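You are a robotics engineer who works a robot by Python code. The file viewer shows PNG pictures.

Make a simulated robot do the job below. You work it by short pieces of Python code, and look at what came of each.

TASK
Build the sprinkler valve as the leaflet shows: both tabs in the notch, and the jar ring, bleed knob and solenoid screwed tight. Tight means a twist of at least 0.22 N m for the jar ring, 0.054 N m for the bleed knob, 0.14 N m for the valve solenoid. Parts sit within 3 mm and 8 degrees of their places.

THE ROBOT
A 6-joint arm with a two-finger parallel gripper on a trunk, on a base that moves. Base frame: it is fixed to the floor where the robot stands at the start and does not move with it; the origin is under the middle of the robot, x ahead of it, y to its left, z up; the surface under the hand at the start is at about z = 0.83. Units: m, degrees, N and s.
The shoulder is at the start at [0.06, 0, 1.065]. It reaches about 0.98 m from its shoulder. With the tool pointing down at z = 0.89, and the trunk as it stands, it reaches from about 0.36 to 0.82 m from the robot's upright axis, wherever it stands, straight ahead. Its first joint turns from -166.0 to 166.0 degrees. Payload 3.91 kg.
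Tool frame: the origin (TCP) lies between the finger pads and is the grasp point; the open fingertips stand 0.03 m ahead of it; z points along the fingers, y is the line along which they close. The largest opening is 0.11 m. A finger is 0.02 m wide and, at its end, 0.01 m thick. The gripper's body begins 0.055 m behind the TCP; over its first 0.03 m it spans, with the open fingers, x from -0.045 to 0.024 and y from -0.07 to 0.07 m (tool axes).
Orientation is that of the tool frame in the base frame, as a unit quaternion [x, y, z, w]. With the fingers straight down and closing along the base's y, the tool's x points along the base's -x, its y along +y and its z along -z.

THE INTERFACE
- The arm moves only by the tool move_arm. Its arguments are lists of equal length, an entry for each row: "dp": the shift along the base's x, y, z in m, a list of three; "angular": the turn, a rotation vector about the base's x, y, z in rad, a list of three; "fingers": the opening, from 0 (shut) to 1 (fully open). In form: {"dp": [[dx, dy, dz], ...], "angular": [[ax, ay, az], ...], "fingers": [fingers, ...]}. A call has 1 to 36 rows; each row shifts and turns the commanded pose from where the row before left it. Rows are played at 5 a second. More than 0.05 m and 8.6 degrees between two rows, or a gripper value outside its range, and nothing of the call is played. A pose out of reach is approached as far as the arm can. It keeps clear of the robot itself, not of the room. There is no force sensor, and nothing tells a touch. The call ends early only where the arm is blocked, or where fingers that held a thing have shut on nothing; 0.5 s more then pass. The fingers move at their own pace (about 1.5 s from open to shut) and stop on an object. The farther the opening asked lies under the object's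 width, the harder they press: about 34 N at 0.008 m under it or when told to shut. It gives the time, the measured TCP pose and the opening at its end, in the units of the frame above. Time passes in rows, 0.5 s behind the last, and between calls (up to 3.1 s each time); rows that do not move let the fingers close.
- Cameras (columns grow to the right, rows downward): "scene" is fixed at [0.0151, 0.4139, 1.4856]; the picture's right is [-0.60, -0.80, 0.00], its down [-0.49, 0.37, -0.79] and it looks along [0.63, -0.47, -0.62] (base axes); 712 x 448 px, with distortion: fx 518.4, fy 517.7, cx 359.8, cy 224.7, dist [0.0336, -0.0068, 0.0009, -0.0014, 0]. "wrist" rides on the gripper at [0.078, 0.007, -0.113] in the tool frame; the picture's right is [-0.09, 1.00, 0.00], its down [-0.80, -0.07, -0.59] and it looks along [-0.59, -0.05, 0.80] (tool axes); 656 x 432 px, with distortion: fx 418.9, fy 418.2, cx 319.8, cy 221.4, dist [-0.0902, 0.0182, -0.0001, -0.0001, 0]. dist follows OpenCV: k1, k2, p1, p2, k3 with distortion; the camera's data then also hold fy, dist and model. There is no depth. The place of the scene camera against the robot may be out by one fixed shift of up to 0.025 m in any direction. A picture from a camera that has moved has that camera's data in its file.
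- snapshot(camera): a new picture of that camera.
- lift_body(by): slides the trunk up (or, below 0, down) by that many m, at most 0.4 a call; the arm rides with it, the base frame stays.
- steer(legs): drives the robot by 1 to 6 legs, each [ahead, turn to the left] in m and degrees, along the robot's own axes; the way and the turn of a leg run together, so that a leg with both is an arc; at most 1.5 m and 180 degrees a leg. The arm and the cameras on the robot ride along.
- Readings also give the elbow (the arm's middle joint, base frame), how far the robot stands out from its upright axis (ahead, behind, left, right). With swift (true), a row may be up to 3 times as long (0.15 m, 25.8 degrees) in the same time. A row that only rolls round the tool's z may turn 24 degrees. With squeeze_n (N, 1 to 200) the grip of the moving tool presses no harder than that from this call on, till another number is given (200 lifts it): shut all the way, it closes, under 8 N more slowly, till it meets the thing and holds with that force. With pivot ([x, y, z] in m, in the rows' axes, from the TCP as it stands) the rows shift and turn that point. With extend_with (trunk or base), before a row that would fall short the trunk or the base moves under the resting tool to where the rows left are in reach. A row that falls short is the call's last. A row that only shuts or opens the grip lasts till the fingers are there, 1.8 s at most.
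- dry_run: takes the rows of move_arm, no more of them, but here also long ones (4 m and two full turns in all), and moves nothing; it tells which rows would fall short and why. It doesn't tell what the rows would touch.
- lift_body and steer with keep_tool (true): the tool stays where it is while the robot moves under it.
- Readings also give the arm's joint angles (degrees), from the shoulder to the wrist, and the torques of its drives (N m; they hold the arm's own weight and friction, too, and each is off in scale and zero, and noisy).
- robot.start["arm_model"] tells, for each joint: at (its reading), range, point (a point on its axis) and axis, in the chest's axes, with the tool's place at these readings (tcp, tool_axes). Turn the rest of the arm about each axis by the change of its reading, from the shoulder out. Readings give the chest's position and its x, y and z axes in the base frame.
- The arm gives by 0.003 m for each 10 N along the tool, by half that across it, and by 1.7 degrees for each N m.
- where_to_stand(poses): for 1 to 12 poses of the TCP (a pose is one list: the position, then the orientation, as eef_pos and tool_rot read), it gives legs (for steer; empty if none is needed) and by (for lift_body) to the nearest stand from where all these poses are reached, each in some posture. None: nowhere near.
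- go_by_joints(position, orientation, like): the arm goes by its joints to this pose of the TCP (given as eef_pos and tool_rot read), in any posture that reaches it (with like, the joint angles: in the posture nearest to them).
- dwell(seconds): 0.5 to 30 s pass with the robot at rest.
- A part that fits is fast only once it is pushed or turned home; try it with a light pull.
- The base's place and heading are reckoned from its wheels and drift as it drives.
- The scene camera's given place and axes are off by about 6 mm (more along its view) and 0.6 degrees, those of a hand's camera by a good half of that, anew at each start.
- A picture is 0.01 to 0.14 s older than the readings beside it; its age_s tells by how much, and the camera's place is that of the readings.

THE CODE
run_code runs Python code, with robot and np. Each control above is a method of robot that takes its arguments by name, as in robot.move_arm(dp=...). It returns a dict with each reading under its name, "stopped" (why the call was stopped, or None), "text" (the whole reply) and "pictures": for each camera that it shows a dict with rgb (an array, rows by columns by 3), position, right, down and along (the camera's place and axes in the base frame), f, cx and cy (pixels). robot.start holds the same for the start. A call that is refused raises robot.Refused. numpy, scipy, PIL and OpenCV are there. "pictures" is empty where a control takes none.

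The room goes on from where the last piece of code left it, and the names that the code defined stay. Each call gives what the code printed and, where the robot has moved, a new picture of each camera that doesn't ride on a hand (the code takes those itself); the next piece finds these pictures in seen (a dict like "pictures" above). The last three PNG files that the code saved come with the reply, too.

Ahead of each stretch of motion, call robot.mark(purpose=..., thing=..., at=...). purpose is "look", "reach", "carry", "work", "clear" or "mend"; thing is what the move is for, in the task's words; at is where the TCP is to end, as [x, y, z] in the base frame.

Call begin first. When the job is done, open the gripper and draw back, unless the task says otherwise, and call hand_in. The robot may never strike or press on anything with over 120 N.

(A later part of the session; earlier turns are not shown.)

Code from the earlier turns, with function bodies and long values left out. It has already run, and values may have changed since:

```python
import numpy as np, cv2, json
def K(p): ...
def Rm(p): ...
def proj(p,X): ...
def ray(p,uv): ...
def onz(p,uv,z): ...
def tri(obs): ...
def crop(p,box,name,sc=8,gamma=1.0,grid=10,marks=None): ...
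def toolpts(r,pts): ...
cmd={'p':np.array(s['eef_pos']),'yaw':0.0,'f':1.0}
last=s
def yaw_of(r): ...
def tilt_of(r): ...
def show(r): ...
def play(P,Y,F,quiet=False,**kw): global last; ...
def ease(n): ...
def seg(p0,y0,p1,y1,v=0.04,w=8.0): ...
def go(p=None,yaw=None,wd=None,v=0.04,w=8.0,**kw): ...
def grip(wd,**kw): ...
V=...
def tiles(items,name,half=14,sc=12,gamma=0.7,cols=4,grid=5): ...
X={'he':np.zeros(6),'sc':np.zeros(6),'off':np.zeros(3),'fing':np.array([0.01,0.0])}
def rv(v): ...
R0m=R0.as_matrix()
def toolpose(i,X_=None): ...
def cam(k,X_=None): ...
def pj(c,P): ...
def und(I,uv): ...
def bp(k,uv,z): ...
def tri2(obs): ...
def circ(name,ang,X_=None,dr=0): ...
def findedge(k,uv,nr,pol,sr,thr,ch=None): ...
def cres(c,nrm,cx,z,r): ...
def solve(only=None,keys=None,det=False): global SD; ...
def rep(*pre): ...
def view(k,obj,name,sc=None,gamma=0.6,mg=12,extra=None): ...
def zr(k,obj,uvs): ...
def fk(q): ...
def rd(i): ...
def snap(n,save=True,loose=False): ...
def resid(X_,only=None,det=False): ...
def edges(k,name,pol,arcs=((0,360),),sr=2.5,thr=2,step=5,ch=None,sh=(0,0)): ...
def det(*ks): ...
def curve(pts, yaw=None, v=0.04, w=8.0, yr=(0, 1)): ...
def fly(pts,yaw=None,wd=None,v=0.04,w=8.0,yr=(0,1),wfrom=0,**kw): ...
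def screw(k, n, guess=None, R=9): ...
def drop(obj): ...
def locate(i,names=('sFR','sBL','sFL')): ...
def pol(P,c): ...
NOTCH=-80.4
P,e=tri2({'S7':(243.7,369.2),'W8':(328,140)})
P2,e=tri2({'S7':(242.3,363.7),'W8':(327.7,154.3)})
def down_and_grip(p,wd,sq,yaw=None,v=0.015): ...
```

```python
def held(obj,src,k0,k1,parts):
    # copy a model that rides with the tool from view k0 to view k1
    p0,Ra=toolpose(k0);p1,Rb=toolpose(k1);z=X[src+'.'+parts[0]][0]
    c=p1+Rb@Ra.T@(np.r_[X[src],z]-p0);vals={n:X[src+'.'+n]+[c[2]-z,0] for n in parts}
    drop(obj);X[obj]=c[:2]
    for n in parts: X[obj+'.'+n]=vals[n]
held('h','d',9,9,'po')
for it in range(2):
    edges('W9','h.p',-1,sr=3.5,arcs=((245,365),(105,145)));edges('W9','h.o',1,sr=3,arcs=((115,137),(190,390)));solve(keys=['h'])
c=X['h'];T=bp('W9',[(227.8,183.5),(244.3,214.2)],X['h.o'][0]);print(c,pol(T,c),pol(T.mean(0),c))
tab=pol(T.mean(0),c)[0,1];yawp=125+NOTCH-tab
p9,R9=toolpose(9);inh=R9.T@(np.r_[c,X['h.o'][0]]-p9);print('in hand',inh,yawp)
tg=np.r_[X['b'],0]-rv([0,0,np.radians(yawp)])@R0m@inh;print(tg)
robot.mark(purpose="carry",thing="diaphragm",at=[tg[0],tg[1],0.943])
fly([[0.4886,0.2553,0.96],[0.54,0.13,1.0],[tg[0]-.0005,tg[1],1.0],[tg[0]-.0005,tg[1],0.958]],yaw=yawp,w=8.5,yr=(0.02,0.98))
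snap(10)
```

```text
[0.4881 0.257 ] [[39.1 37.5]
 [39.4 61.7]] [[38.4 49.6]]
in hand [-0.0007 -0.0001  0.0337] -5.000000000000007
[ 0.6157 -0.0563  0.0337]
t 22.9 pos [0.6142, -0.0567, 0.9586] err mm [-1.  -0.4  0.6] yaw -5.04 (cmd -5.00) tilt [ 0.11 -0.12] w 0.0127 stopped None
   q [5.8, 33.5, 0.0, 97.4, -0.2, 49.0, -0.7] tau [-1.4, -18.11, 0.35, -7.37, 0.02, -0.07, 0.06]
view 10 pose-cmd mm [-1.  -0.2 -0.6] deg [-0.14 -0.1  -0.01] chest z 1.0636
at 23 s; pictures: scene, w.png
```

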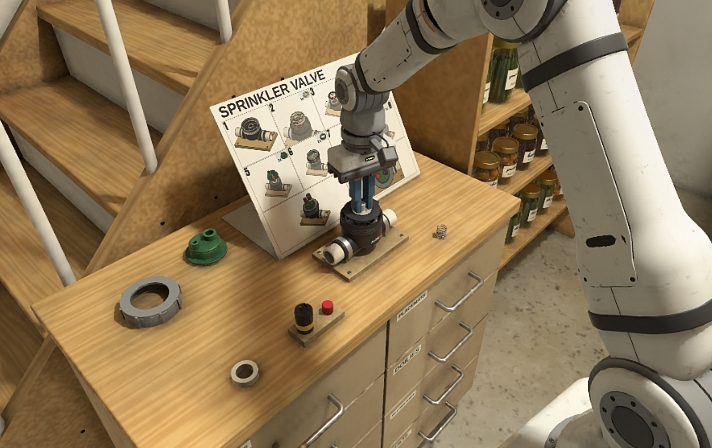

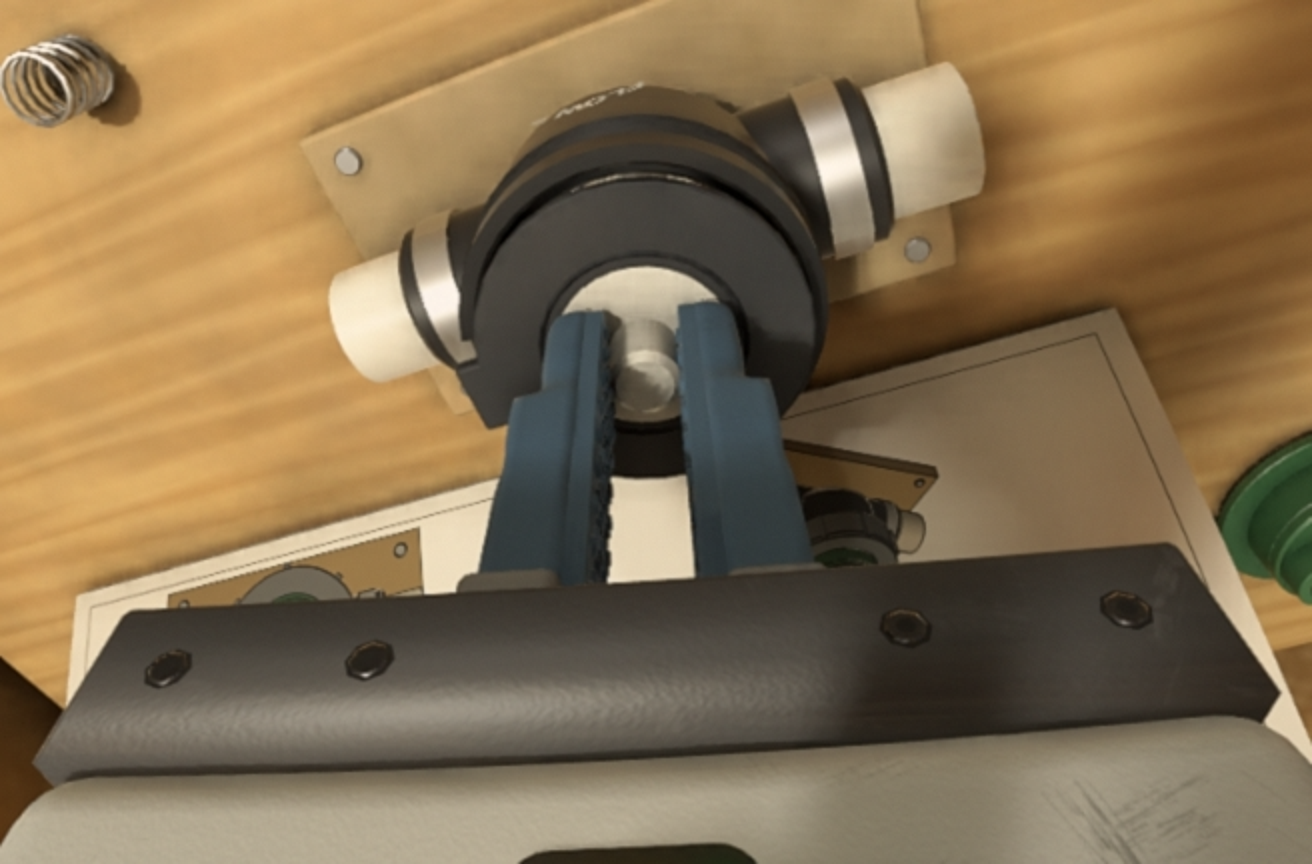

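```python
locate(10);solve(keys=['e10'])
held('h','h',9,10,'po')
for it in range(2):
    edges('W10','b.ri',1,arcs=((125,225),),sr=2,thr=1);solve(keys=['e10'])
    edges('W10','h.p',-1,sr=2,arcs=((115,235),(-25,15)));edges('W10','h.o',1,sr=2,arcs=((-15,8),),step=3);solve(keys=['h'])
det('W10');c=X['h'];T=bp('W10',[(227.8,183.5),(244.3,214.2)],X['h.o'][0])
print('offset',(c-X['b'])*1e3,pol(T,c),X['h.o'],toolpose(10)[0])
na=np.array([-95.4,-65.4])
view('W10','b','a.png',gamma=0.5,extra=np.vstack([circ('b.ro',na),circ('b.ri',na)]))
crop(V['S10'],(330,185,400,245),'b.png',14,0.5);crop(V['S10'],(215,345,275,400),'c.png',10,0.7)
```

```text
('sFR', 'W10') [-0.43  0.33]
('sBL', 'W10') [-0.27  0.13]
('b.ri', 'W10') [20.   -0.05  0.55]
('h.p', 'W10') [32.    0.09  0.09]
('h.o', 'W10') [8.   0.06 0.1 ]
offset [-0.99    0.3088] [[ 39.1 -92.6]
 [ 39.4 -68.4]] [0.9239 0.0345] [ 0.6147 -0.056   0.9576]
at 23 s; pictures: a.png, b.png, c.png
```

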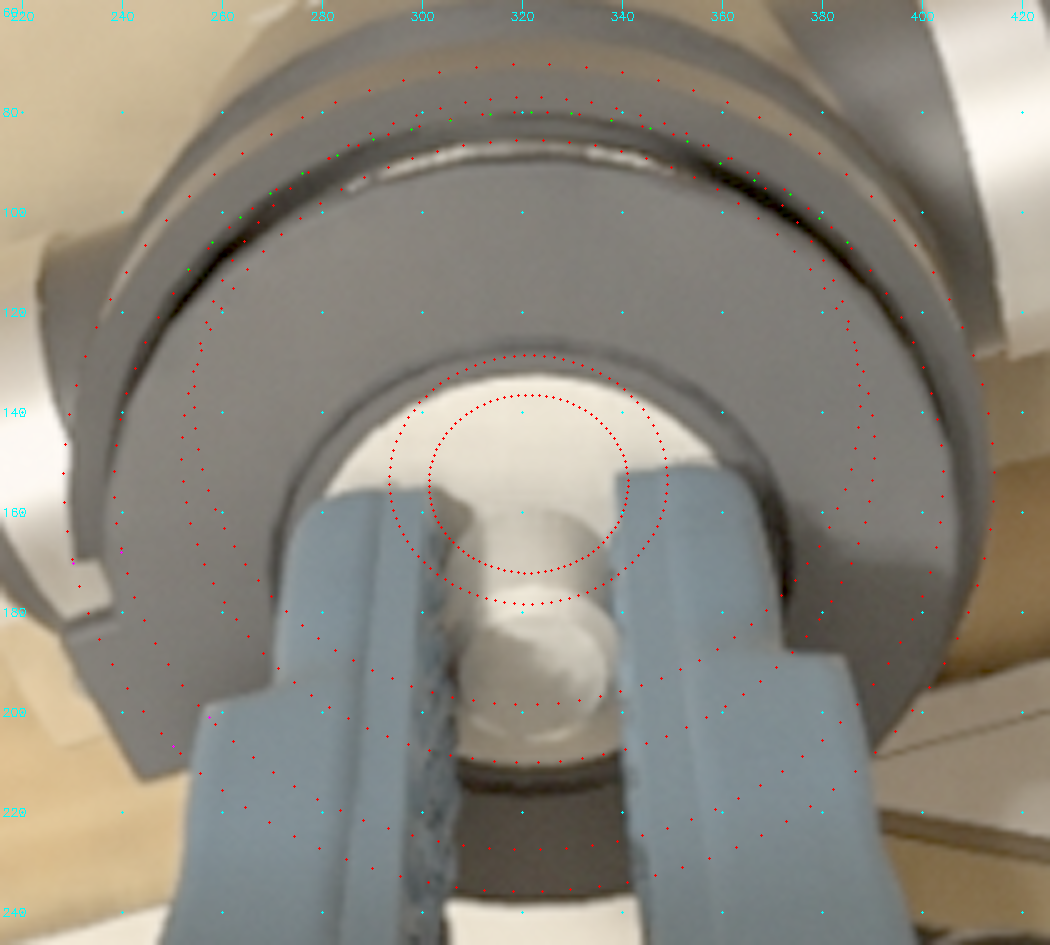

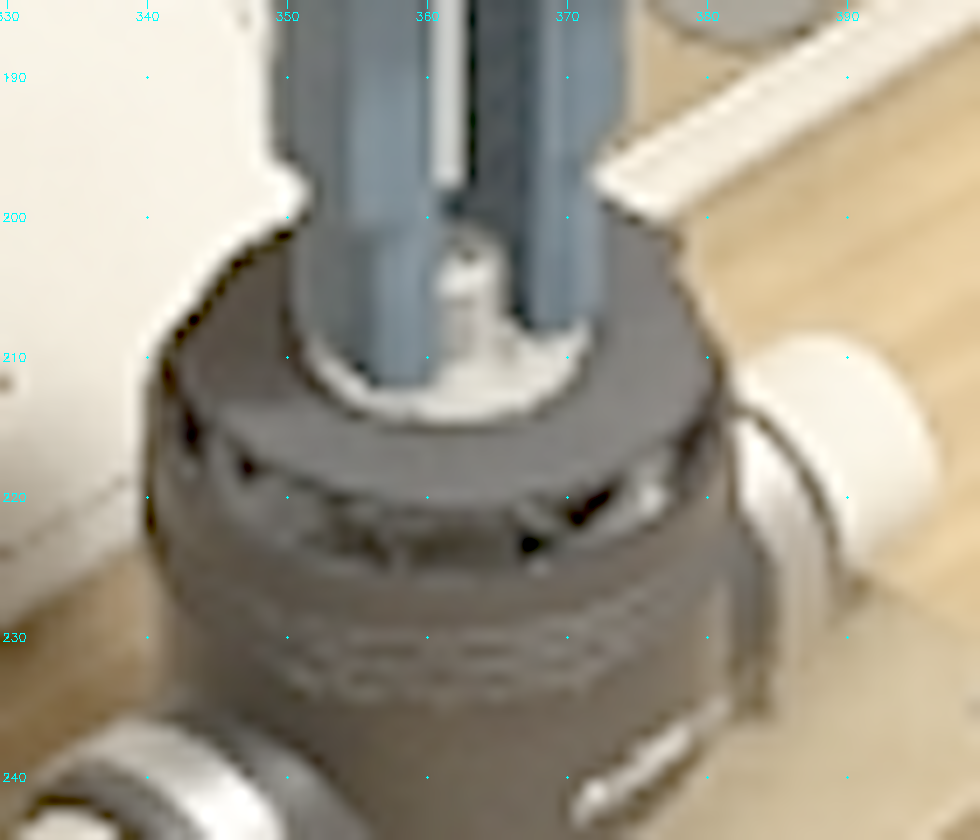

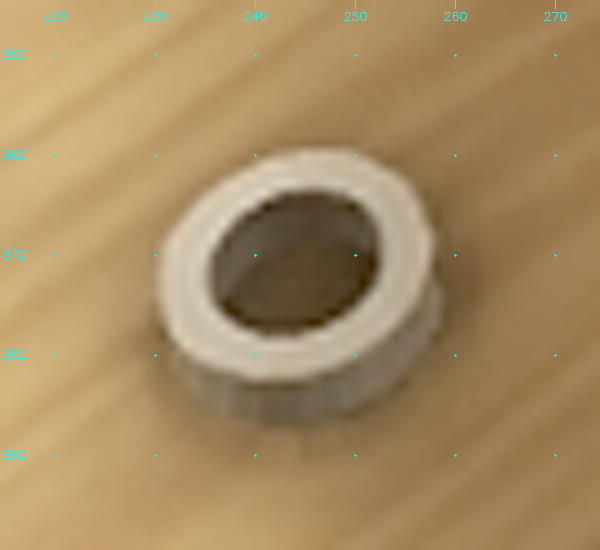

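```python
t=cmd['p']+[0.0009,-0.0003,0]
play([t+[0,0,-.003],t+[0,0,-.007],t+[0,0,-.011],t+[0,0,-.014],t+[0,0,-.0162]],[-4.6]*5,[0]*5)
snap(11,loose=True)
locate(11);solve(keys=['e11'])
held('h','h',10,11,'po')
for it in range(2):
    edges('W11','h.p',-1,sr=2,arcs=((115,235),(-25,15)));solve(keys=['h'])
det('W11');print('offset',(X['h']-X['b'])*1e3,X['h.o'],toolpose(11)[0])
view('W11','b','a.png',gamma=0.5);crop(V['S11'],(330,185,400,245),'b.png',14,0.5)
```

```text
t 24.3 pos [0.6169, -0.0565, 0.9436] err mm [0.8 0.1 1.8] yaw -4.36 (cmd -4.60) tilt [ 0.11 -0.12] w 0.0127 stopped None
   q [5.7, 35.0, 0.0, 97.6, -0.2, 47.3, -1.2] tau [-0.92, -17.04, 0.52, -5.81, 0.2, -0.16, 0.03]
view 11 pose-cmd mm [0.1 0.8 0.4] deg [-0.14 -0.1   0.24] chest z 1.0636
('sFR', 'W11') [-0.02  0.05]
('sBL', 'W11') [0.01 0.01]
('h.p', 'W11') [32.    0.08  0.09]
offset [0.7158 0.4276] [0.9087 0.0345] [ 0.6164 -0.0558  0.9424]
at 24 s; pictures: scene, w.png, a.png, b.png
```

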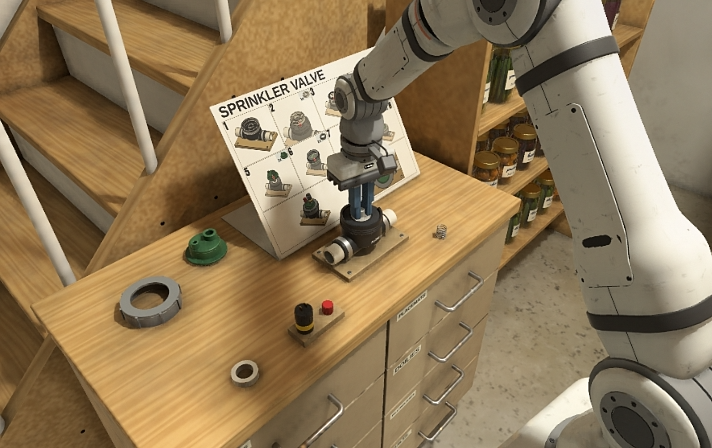

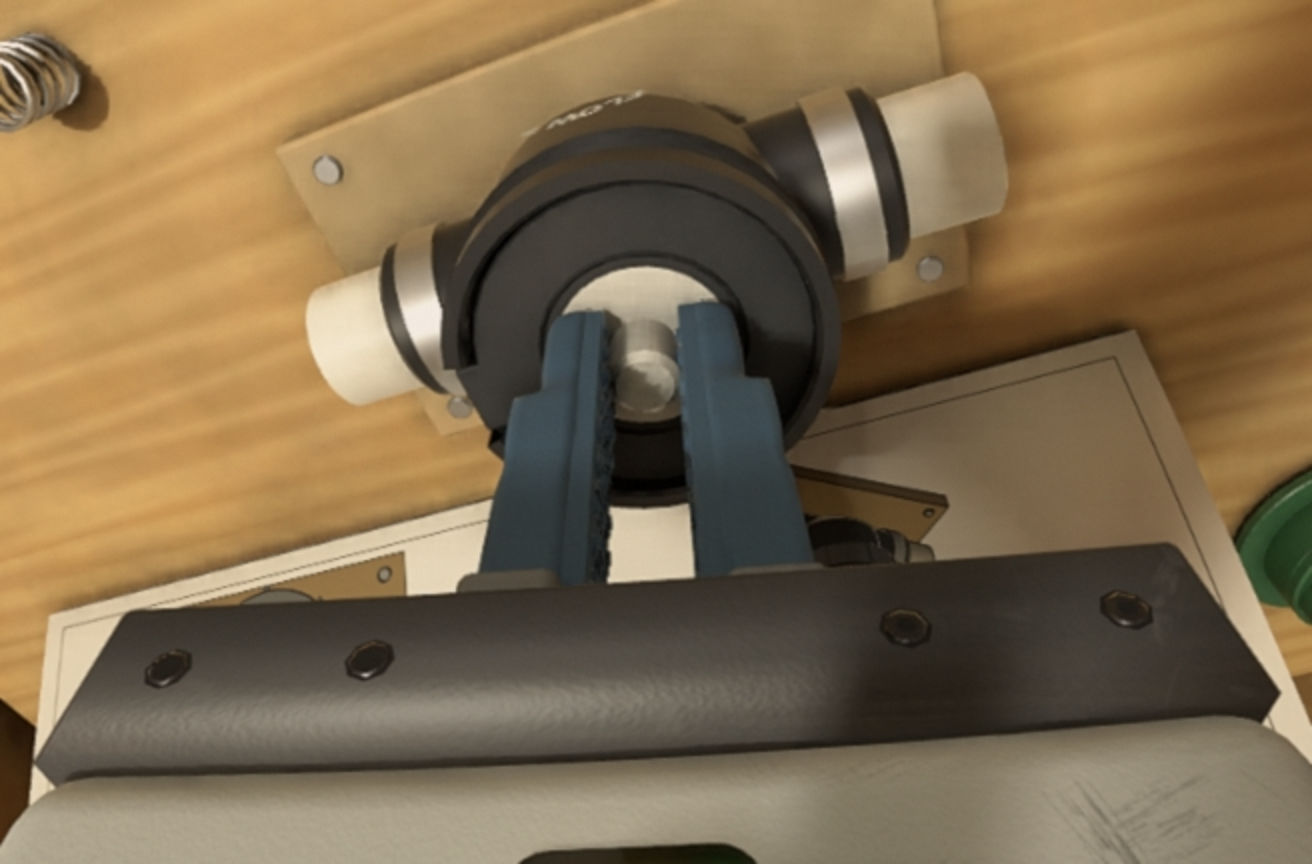

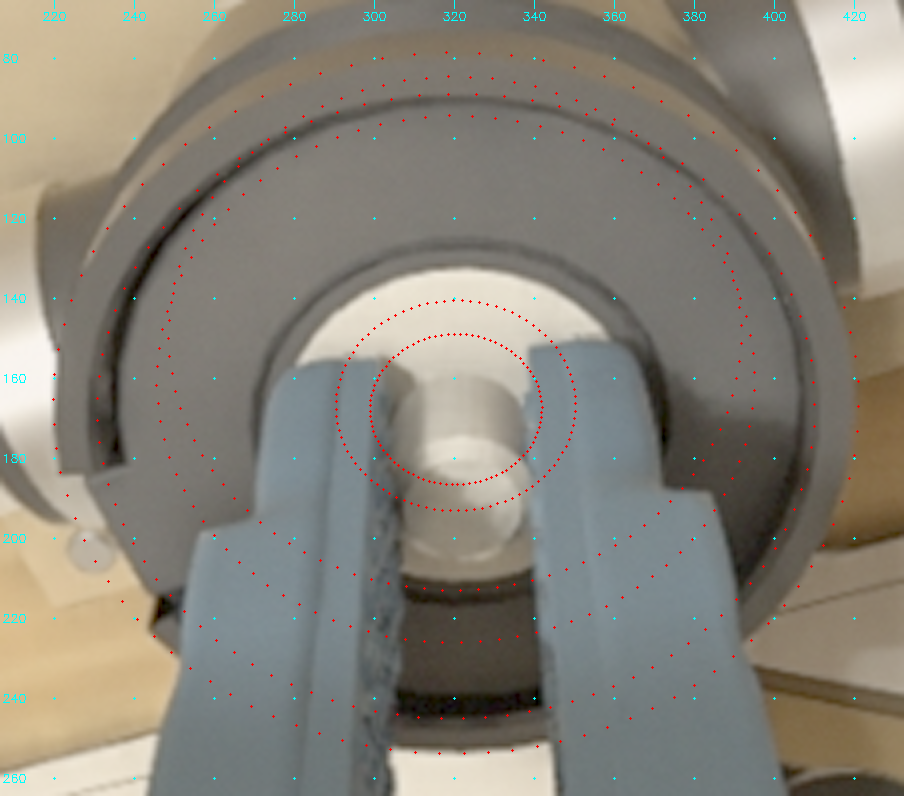

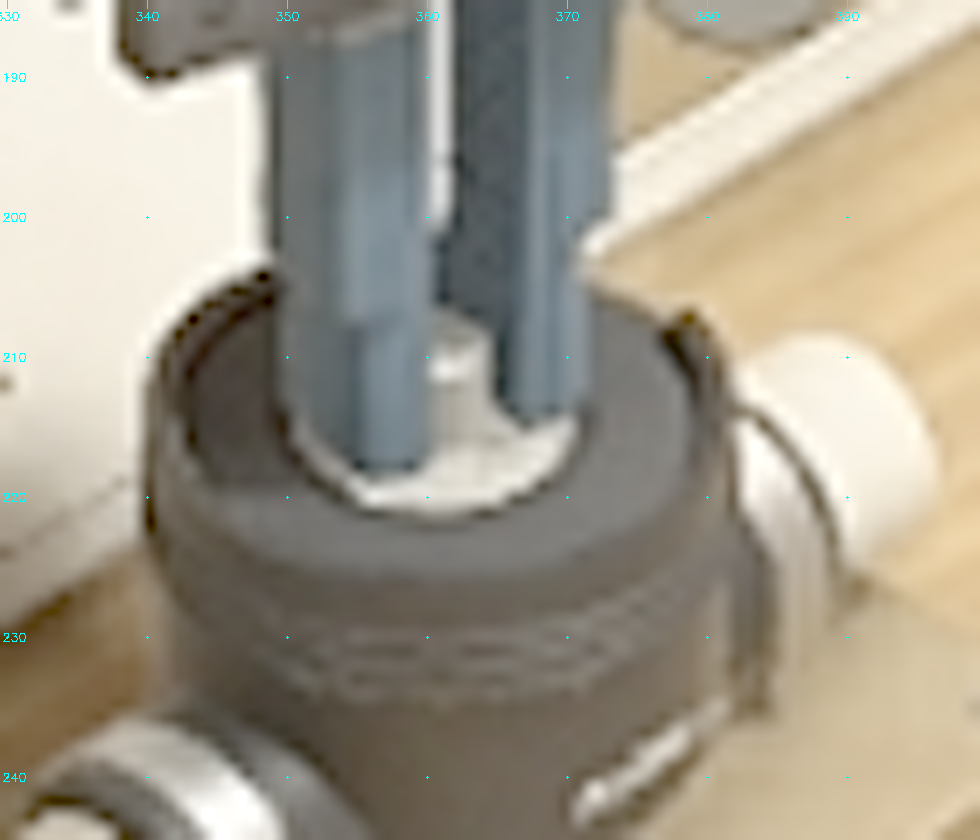

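```python
robot.mark(purpose="clear",thing="diaphragm",at=[0.616,-0.0566,0.975])
t=cmd['p'].copy()
play([t,t+[0,0,.006],t+[0,0,.02],t+[0,0,.033]],[-4.6]*4,[0.04/.11]*4)
snap(12)
locate(12);solve(keys=['e12'])
drop('h');X['dd']=X['b'].copy()
for n in'pot': X['dd.'+n]=X['d.'+n]+[0.9085-0.8429,0]
for it in range(2):
    edges('W12','dd.p',-1,sr=3);edges('S12','dd.p',-1,sr=1.5,arcs=((90,270),));edges('W12','b.ri',1,arcs=((-55,250),),sr=1.5,thr=1);solve(keys=['dd','dd.p','e12'])
rep('dd','b');view('W12','dd','a.png',mg=20)
tiles([('W1',(40,64)),('W5',(68,150)),('W7',(57,163)),('W10',(30,40)),('W0',(268,122)),('S12',(440,232))],'b.png',half=32,sc=7,cols=3,grid=10)
```

```text
t 26.2 pos [0.6153, -0.0566, 0.9759] err mm [-0.8 -0.   1.1] yaw -4.36 (cmd -4.60) tilt [ 0.11 -0.12] w 0.0396 stopped None
   q [5.8, 32.3, 0.0, 96.5, -0.1, 51.0, -1.3] tau [-0.45, -17.83, 0.43, -6.94, 0.02, 0.13, 0.01]
view 12 pose-cmd mm [-0.5  0.2 -0.2] deg [-0.11 -0.15  0.2 ] chest z 1.0635
b [616.45 -56.46] +- [0.]
b.so [906.09  12.23] +- [0.]
b.si [906.45   8.76] +- [0.]
b.ro [914.29  39.33] +- [0.]
b.ri [912.98  35.28] +- [0.]
b.li [905.22  30.56] +- [0.]
b.fl [894.67  30.75] +- [0.]
dd [617.26 -56.  ] +- [0.2 0.1]
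dd.p [909.82  18.01] +- [0.35 0.06]
dd.o [908.49  34.51] +- [0.]
dd.t [922.18   6.9 ] +- [0.]
at 26 s; pictures: scene, w.png, a.png, b.png
```

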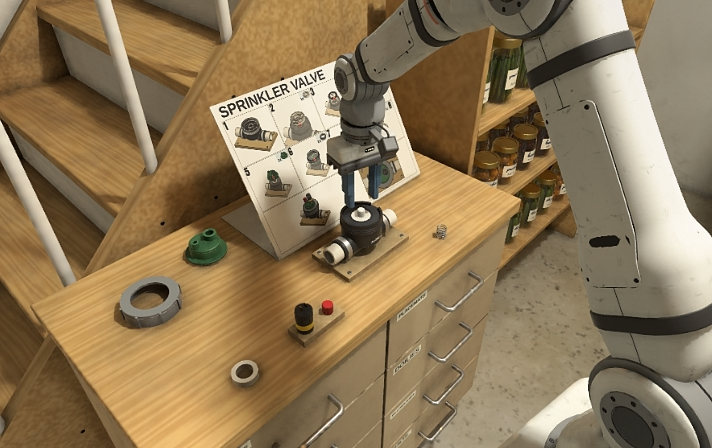

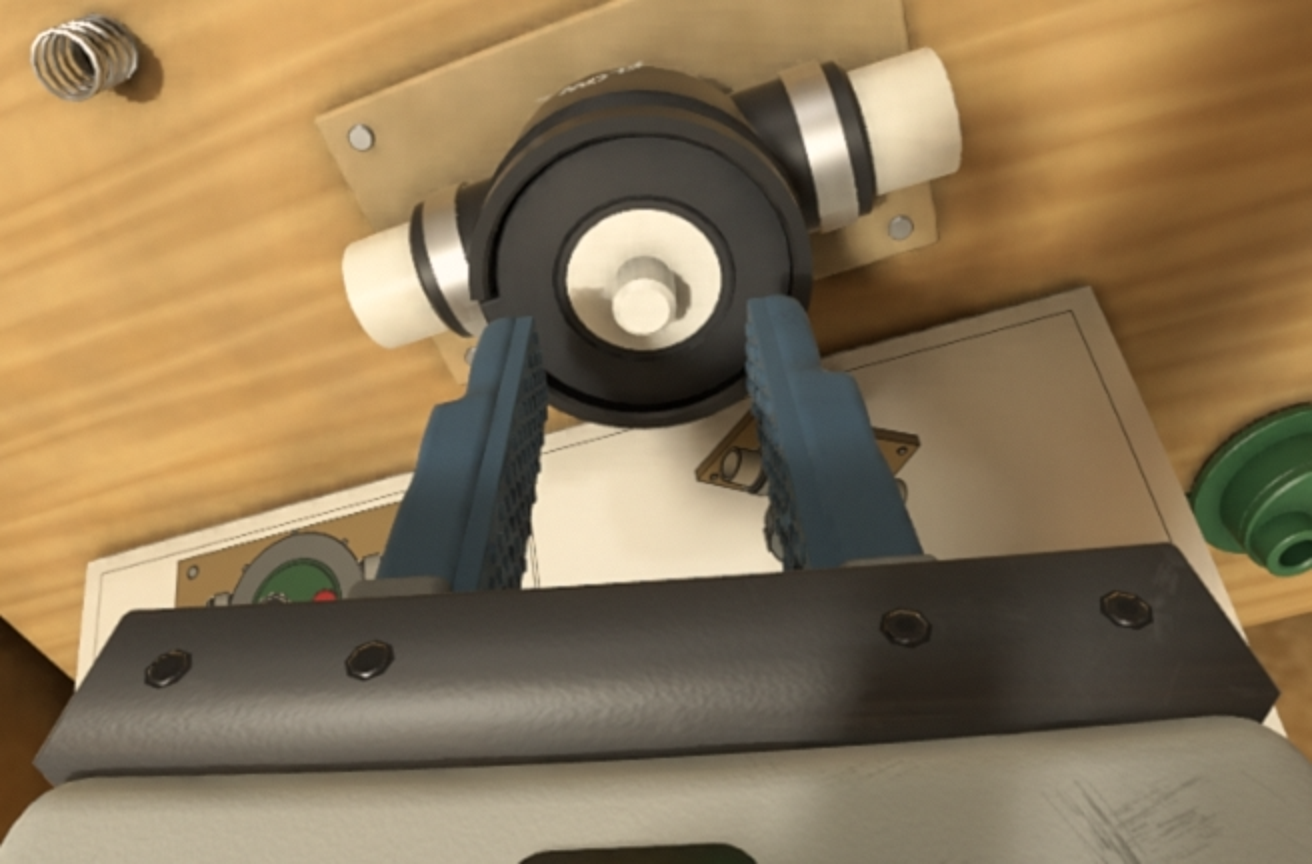

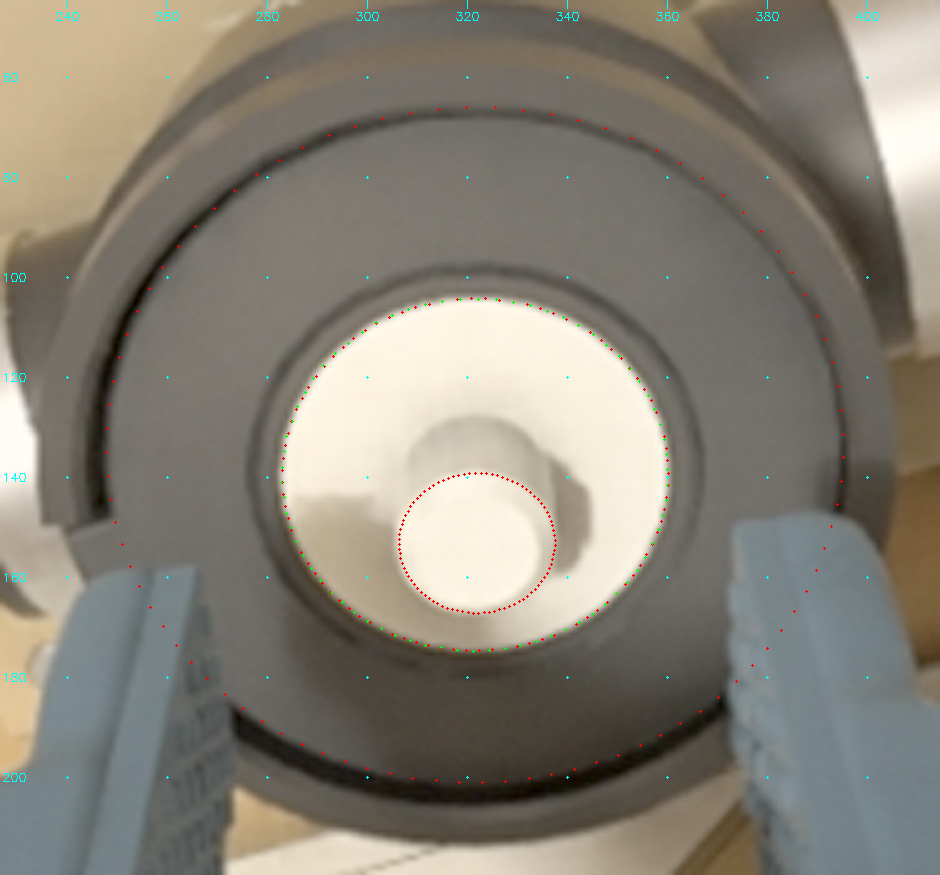

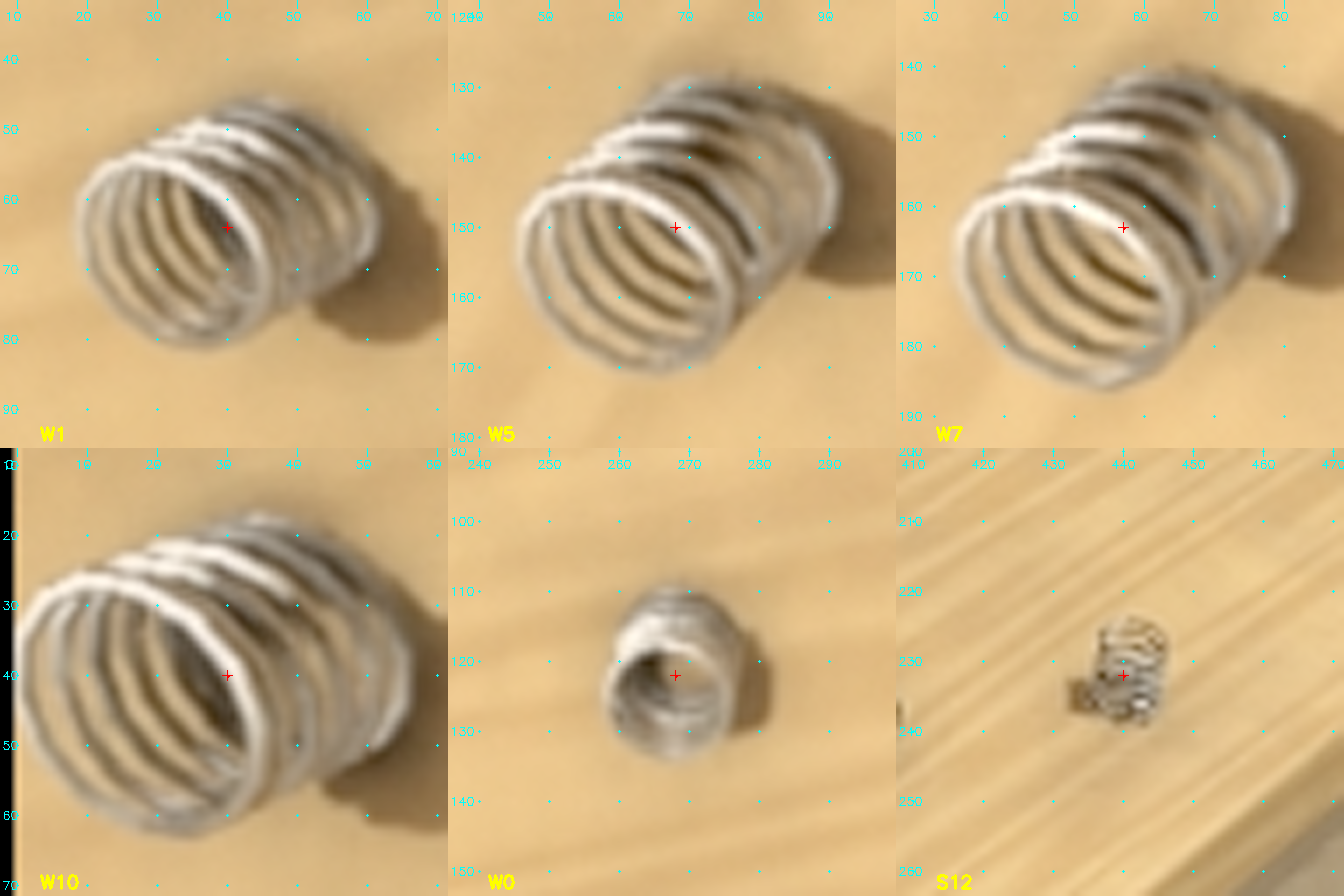

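```python
SP,e=tri2({'W1':(32.3,67.3),'W5':(61.2,157),'W7':(49.3,171.5),'W10':(17.8,44),'W0':(267,125.6)});print(SP,e)
print(pol(bp('W7',[(33,169),(65.7,175),(54,186),(45,157)],SP[2]),SP))
assert 0.845<SP[2]<0.865 and abs(e).max()<1.5
gz=SP[2]-0.013+0.03
robot.mark(purpose="reach",thing="spring",at=[SP[0],SP[1],gz])
fly([[0.585,-0.14,0.985],[SP[0],SP[1],0.95],[SP[0],SP[1],0.90],[SP[0],SP[1],gz]],v=0.035)
snap(13)
X['s']=SP[:2].copy();X['s.t']=np.array([SP[2],0.0092]);X['s.b']=np.array([0.830,0.0092])
view('W13','s','a.png',mg=45)
```

```text
[ 0.5523 -0.2064  0.8496] [ 0.5  0.1 -0.5 -0.5  0.2 -0.3 -0.4  0.7 -0.1 -0.2]
[[   9.9 -134.7]
 [   9.5   38. ]
 [  10.3  -41. ]
 [   9.4  139.7]]
t 28.8 pos [0.5526, -0.2062, 0.867] err mm [0.3 0.2 0.4] yaw -4.24 (cmd -4.60) tilt [-0.   -0.11] w 0.0396 stopped None
   q [22.7, 39.6, 0.0, 104.3, -0.1, 35.9, -18.3] tau [-0.61, -18.93, 0.3, -5.76, -0.06, 0.02, 0.0]
view 13 pose-cmd mm [-0.2  0.5 -0.6] deg [-0.12 -0.08  0.32] chest z 1.0636
at 29 s; pictures: scene, w.png, a.png
```

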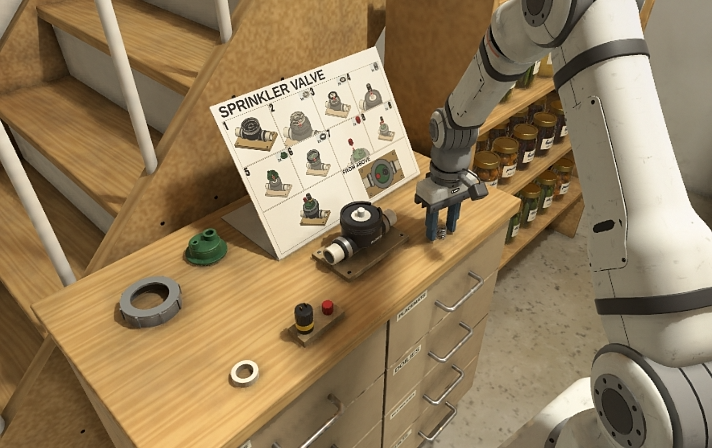

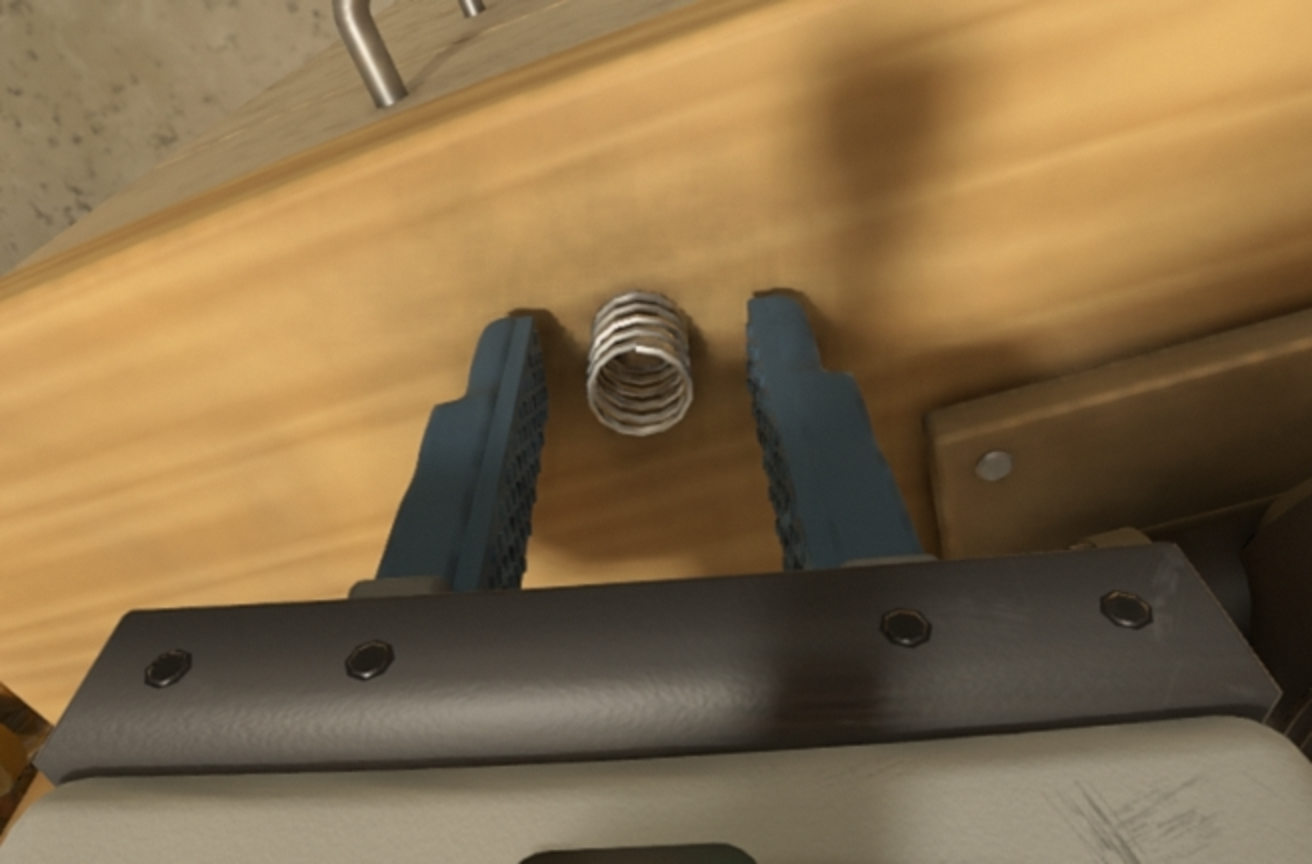

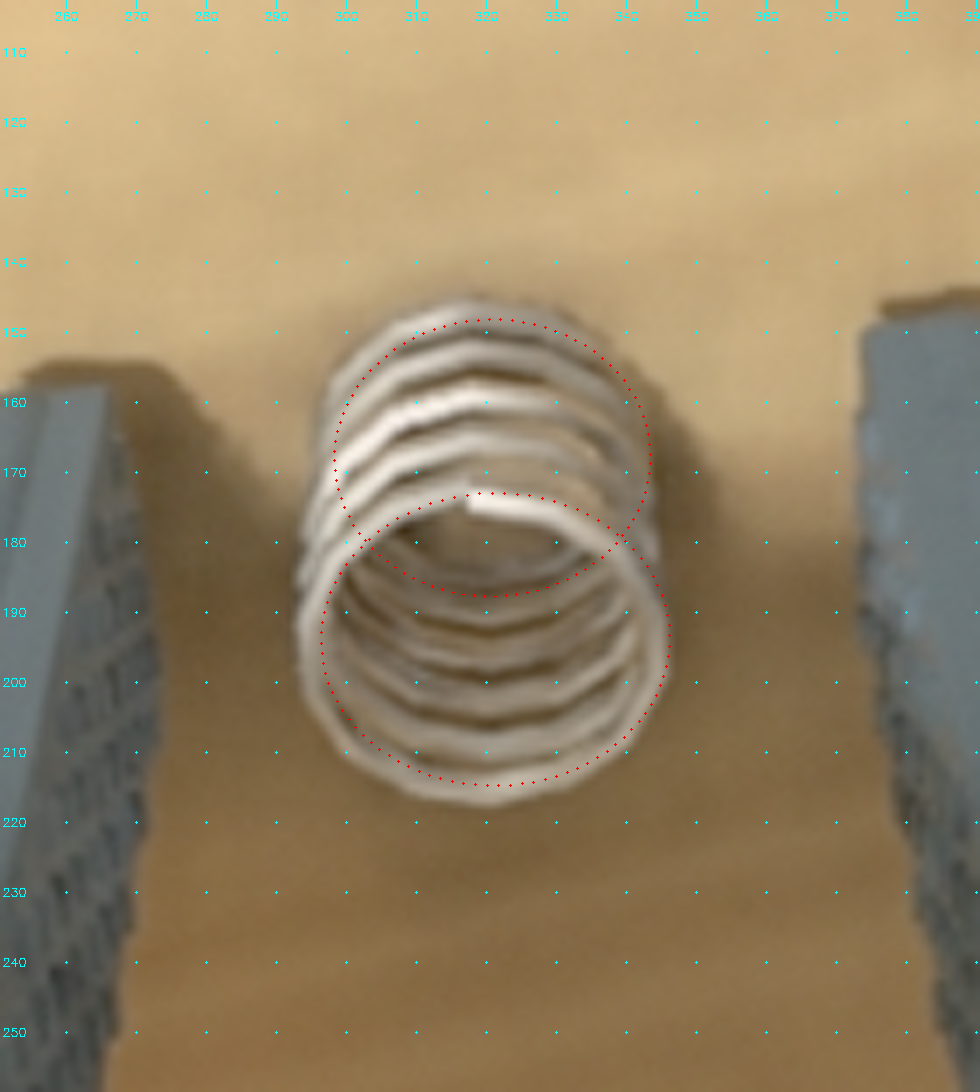

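```python
grip(0,squeeze_n=10)
assert 0.016<last['width']<0.022
robot.mark(purpose="carry",thing="spring",at=[0.617,-0.056,0.947])
t=X['dd']+[-0.0003,0]
fly([[SP[0],SP[1],0.95],[0.585,-0.13,0.99],[t[0],t[1],0.995],[t[0],t[1],0.967]],v=0.035)
snap(14)
locate(14);solve(keys=['e14'])
p,R=toolpose(14);X['s']=(p+R@[0,0,.027])[:2];X['s.t'][0]=p[2]-0.0164;X['s.b'][0]=p[2]-0.036
print(p,(X['s']-X['dd'])*1e3)
view('W14','s','a.png',mg=45,extra=np.vstack([circ('dd.t',np.arange(0,360,6.)),circ('dd.p',np.arange(0,360,6.))]))
```

```text
t 31.0 pos [0.5527, -0.2067, 0.8671] err mm [ 0.4 -0.3  0.5] yaw -4.24 (cmd -4.60) tilt [-0.   -0.11] w 0.0207 stopped None
   q [22.8, 39.6, 0.0, 104.2, -0.1, 36.0, -18.3] tau [-0.45, -19.13, 0.42, -5.45, 0.05, 0.1, 0.02]
t 33.7 pos [0.6168, -0.0576, 0.969] err mm [-0.2 -1.6  2. ] yaw -4.24 (cmd -4.60) tilt [-0.   -0.11] w 0.0207 stopped None
   q [5.8, 32.9, 0.0, 96.7, -0.2, 50.3, -1.3] tau [-0.37, -19.11, 0.53, -6.68, 0.14, 0.04, -0.03]
view 14 pose-cmd mm [-0.8 -0.8  0.3] deg [-0.14 -0.04  0.29] chest z 1.0636
[ 0.6164 -0.0565  0.9671] [-0.8758 -0.5457]
at 34 s; pictures: scene, w.png, b.png, a.png
```

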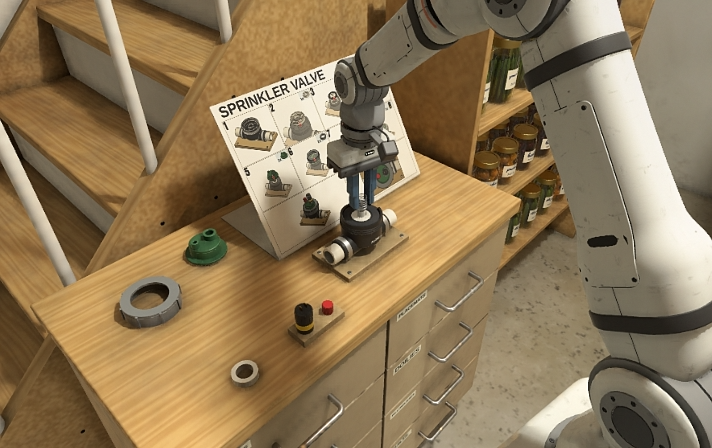

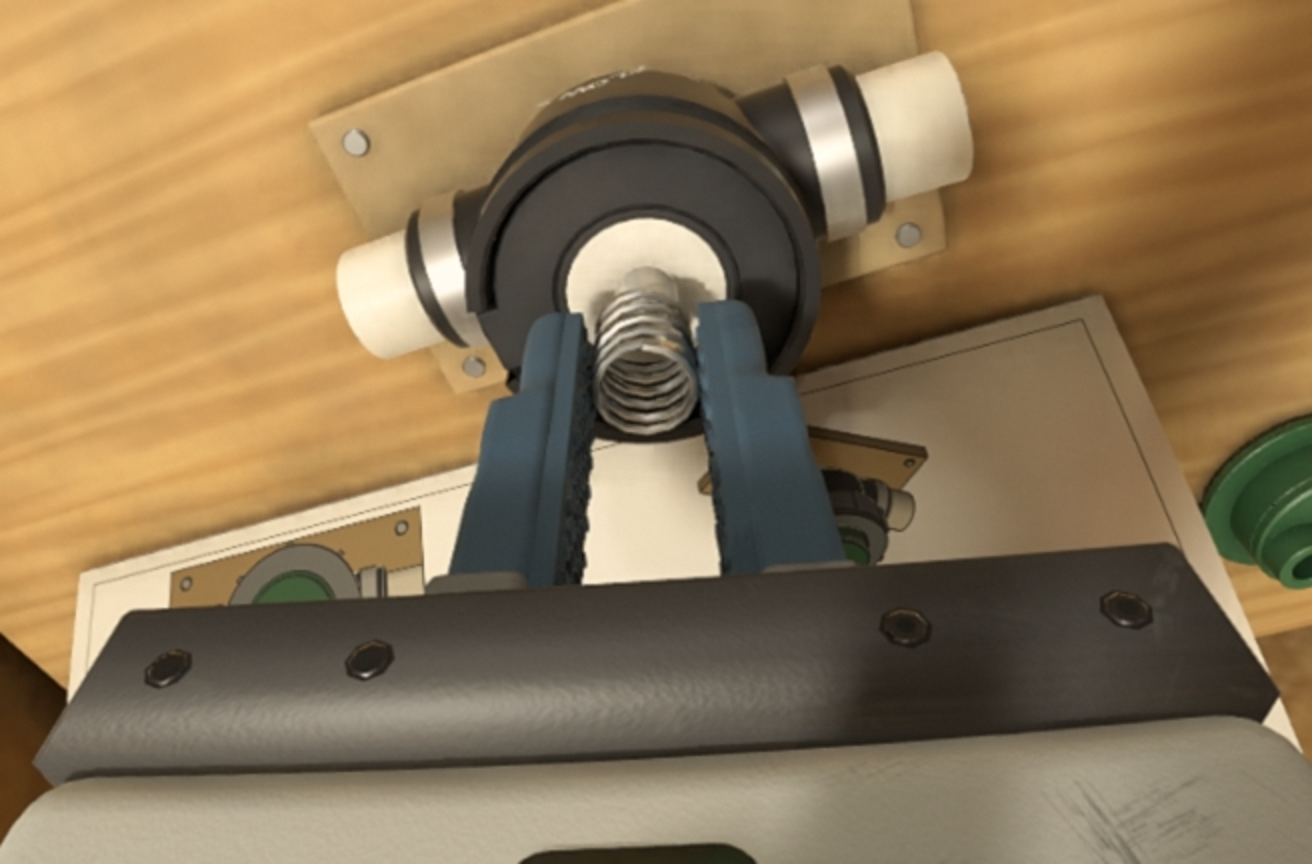

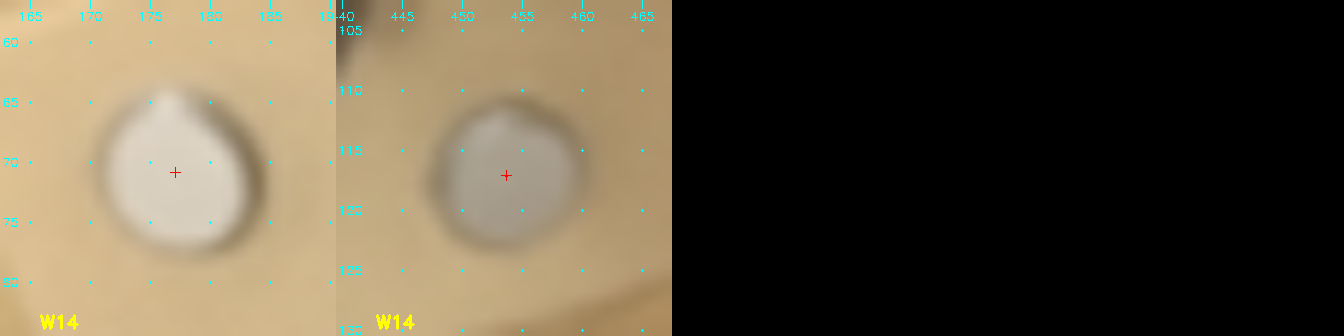

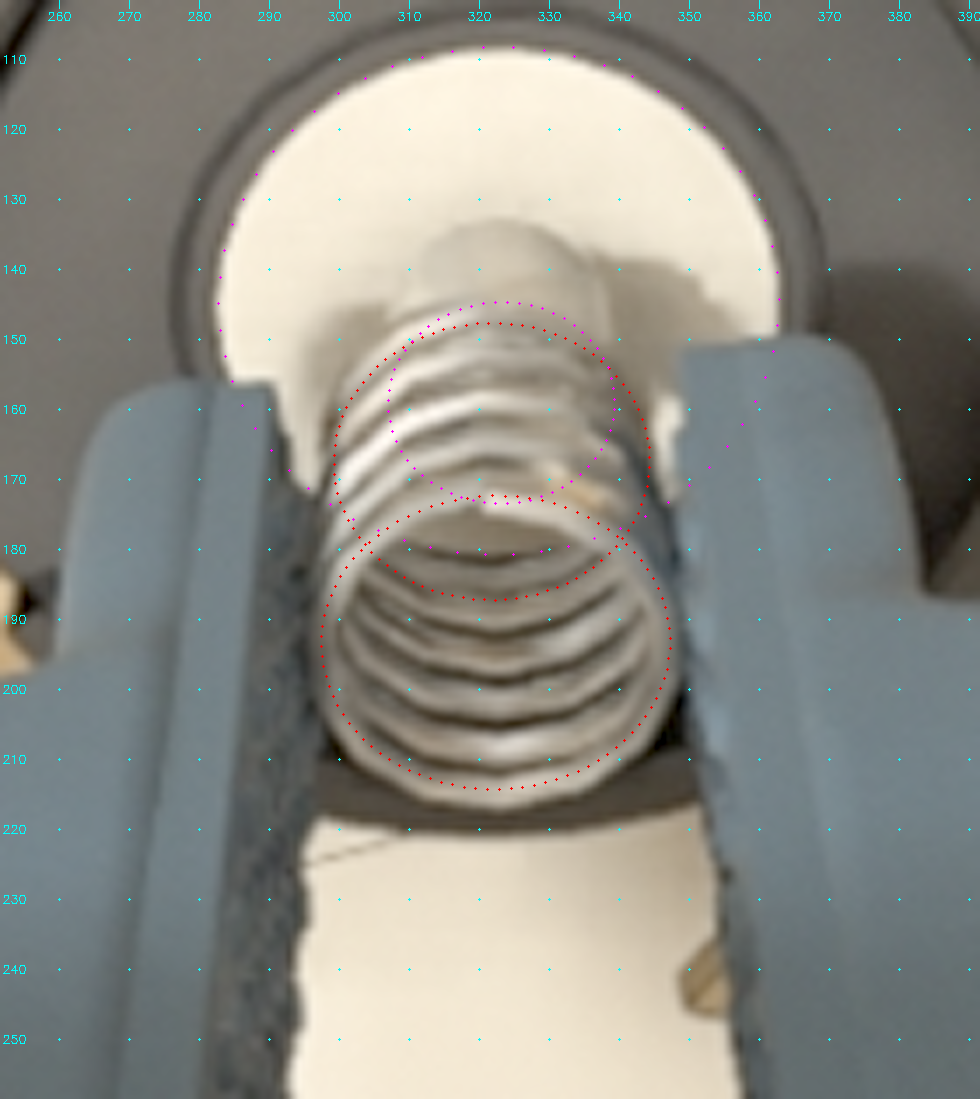

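```python
go(cmd['p']*[1,1,0]+[0,0.0002,0.947],v=0.008)
snap(15,loose=True)
crop(V['W15'],(260,110,390,240),'a.png',7,0.6)
tiles([('W12',(625,245)),('W1',(555,255)),('W4',(520,255)),('S15',(205,248))],'b.png',half=50,sc=6,cols=2,grid=10)
```

```text
t 34.7 pos [0.6177, -0.0563, 0.9483] err mm [ 0.7 -0.5  1.3] yaw -4.24 (cmd -4.60) tilt [-0.   -0.11] w 0.0207 stopped None
   q [5.7, 34.6, 0.0, 97.3, -0.1, 48.0, -1.3] tau [-0.76, -17.66, 0.3, -5.06, 0.01, 0.43, 0.04]
view 15 pose-cmd mm [-0.  -0.   0.4] deg [-0.1  -0.05  0.31] chest z 1.0636
at 35 s; pictures: scene, w.png, a.png, b.png
```

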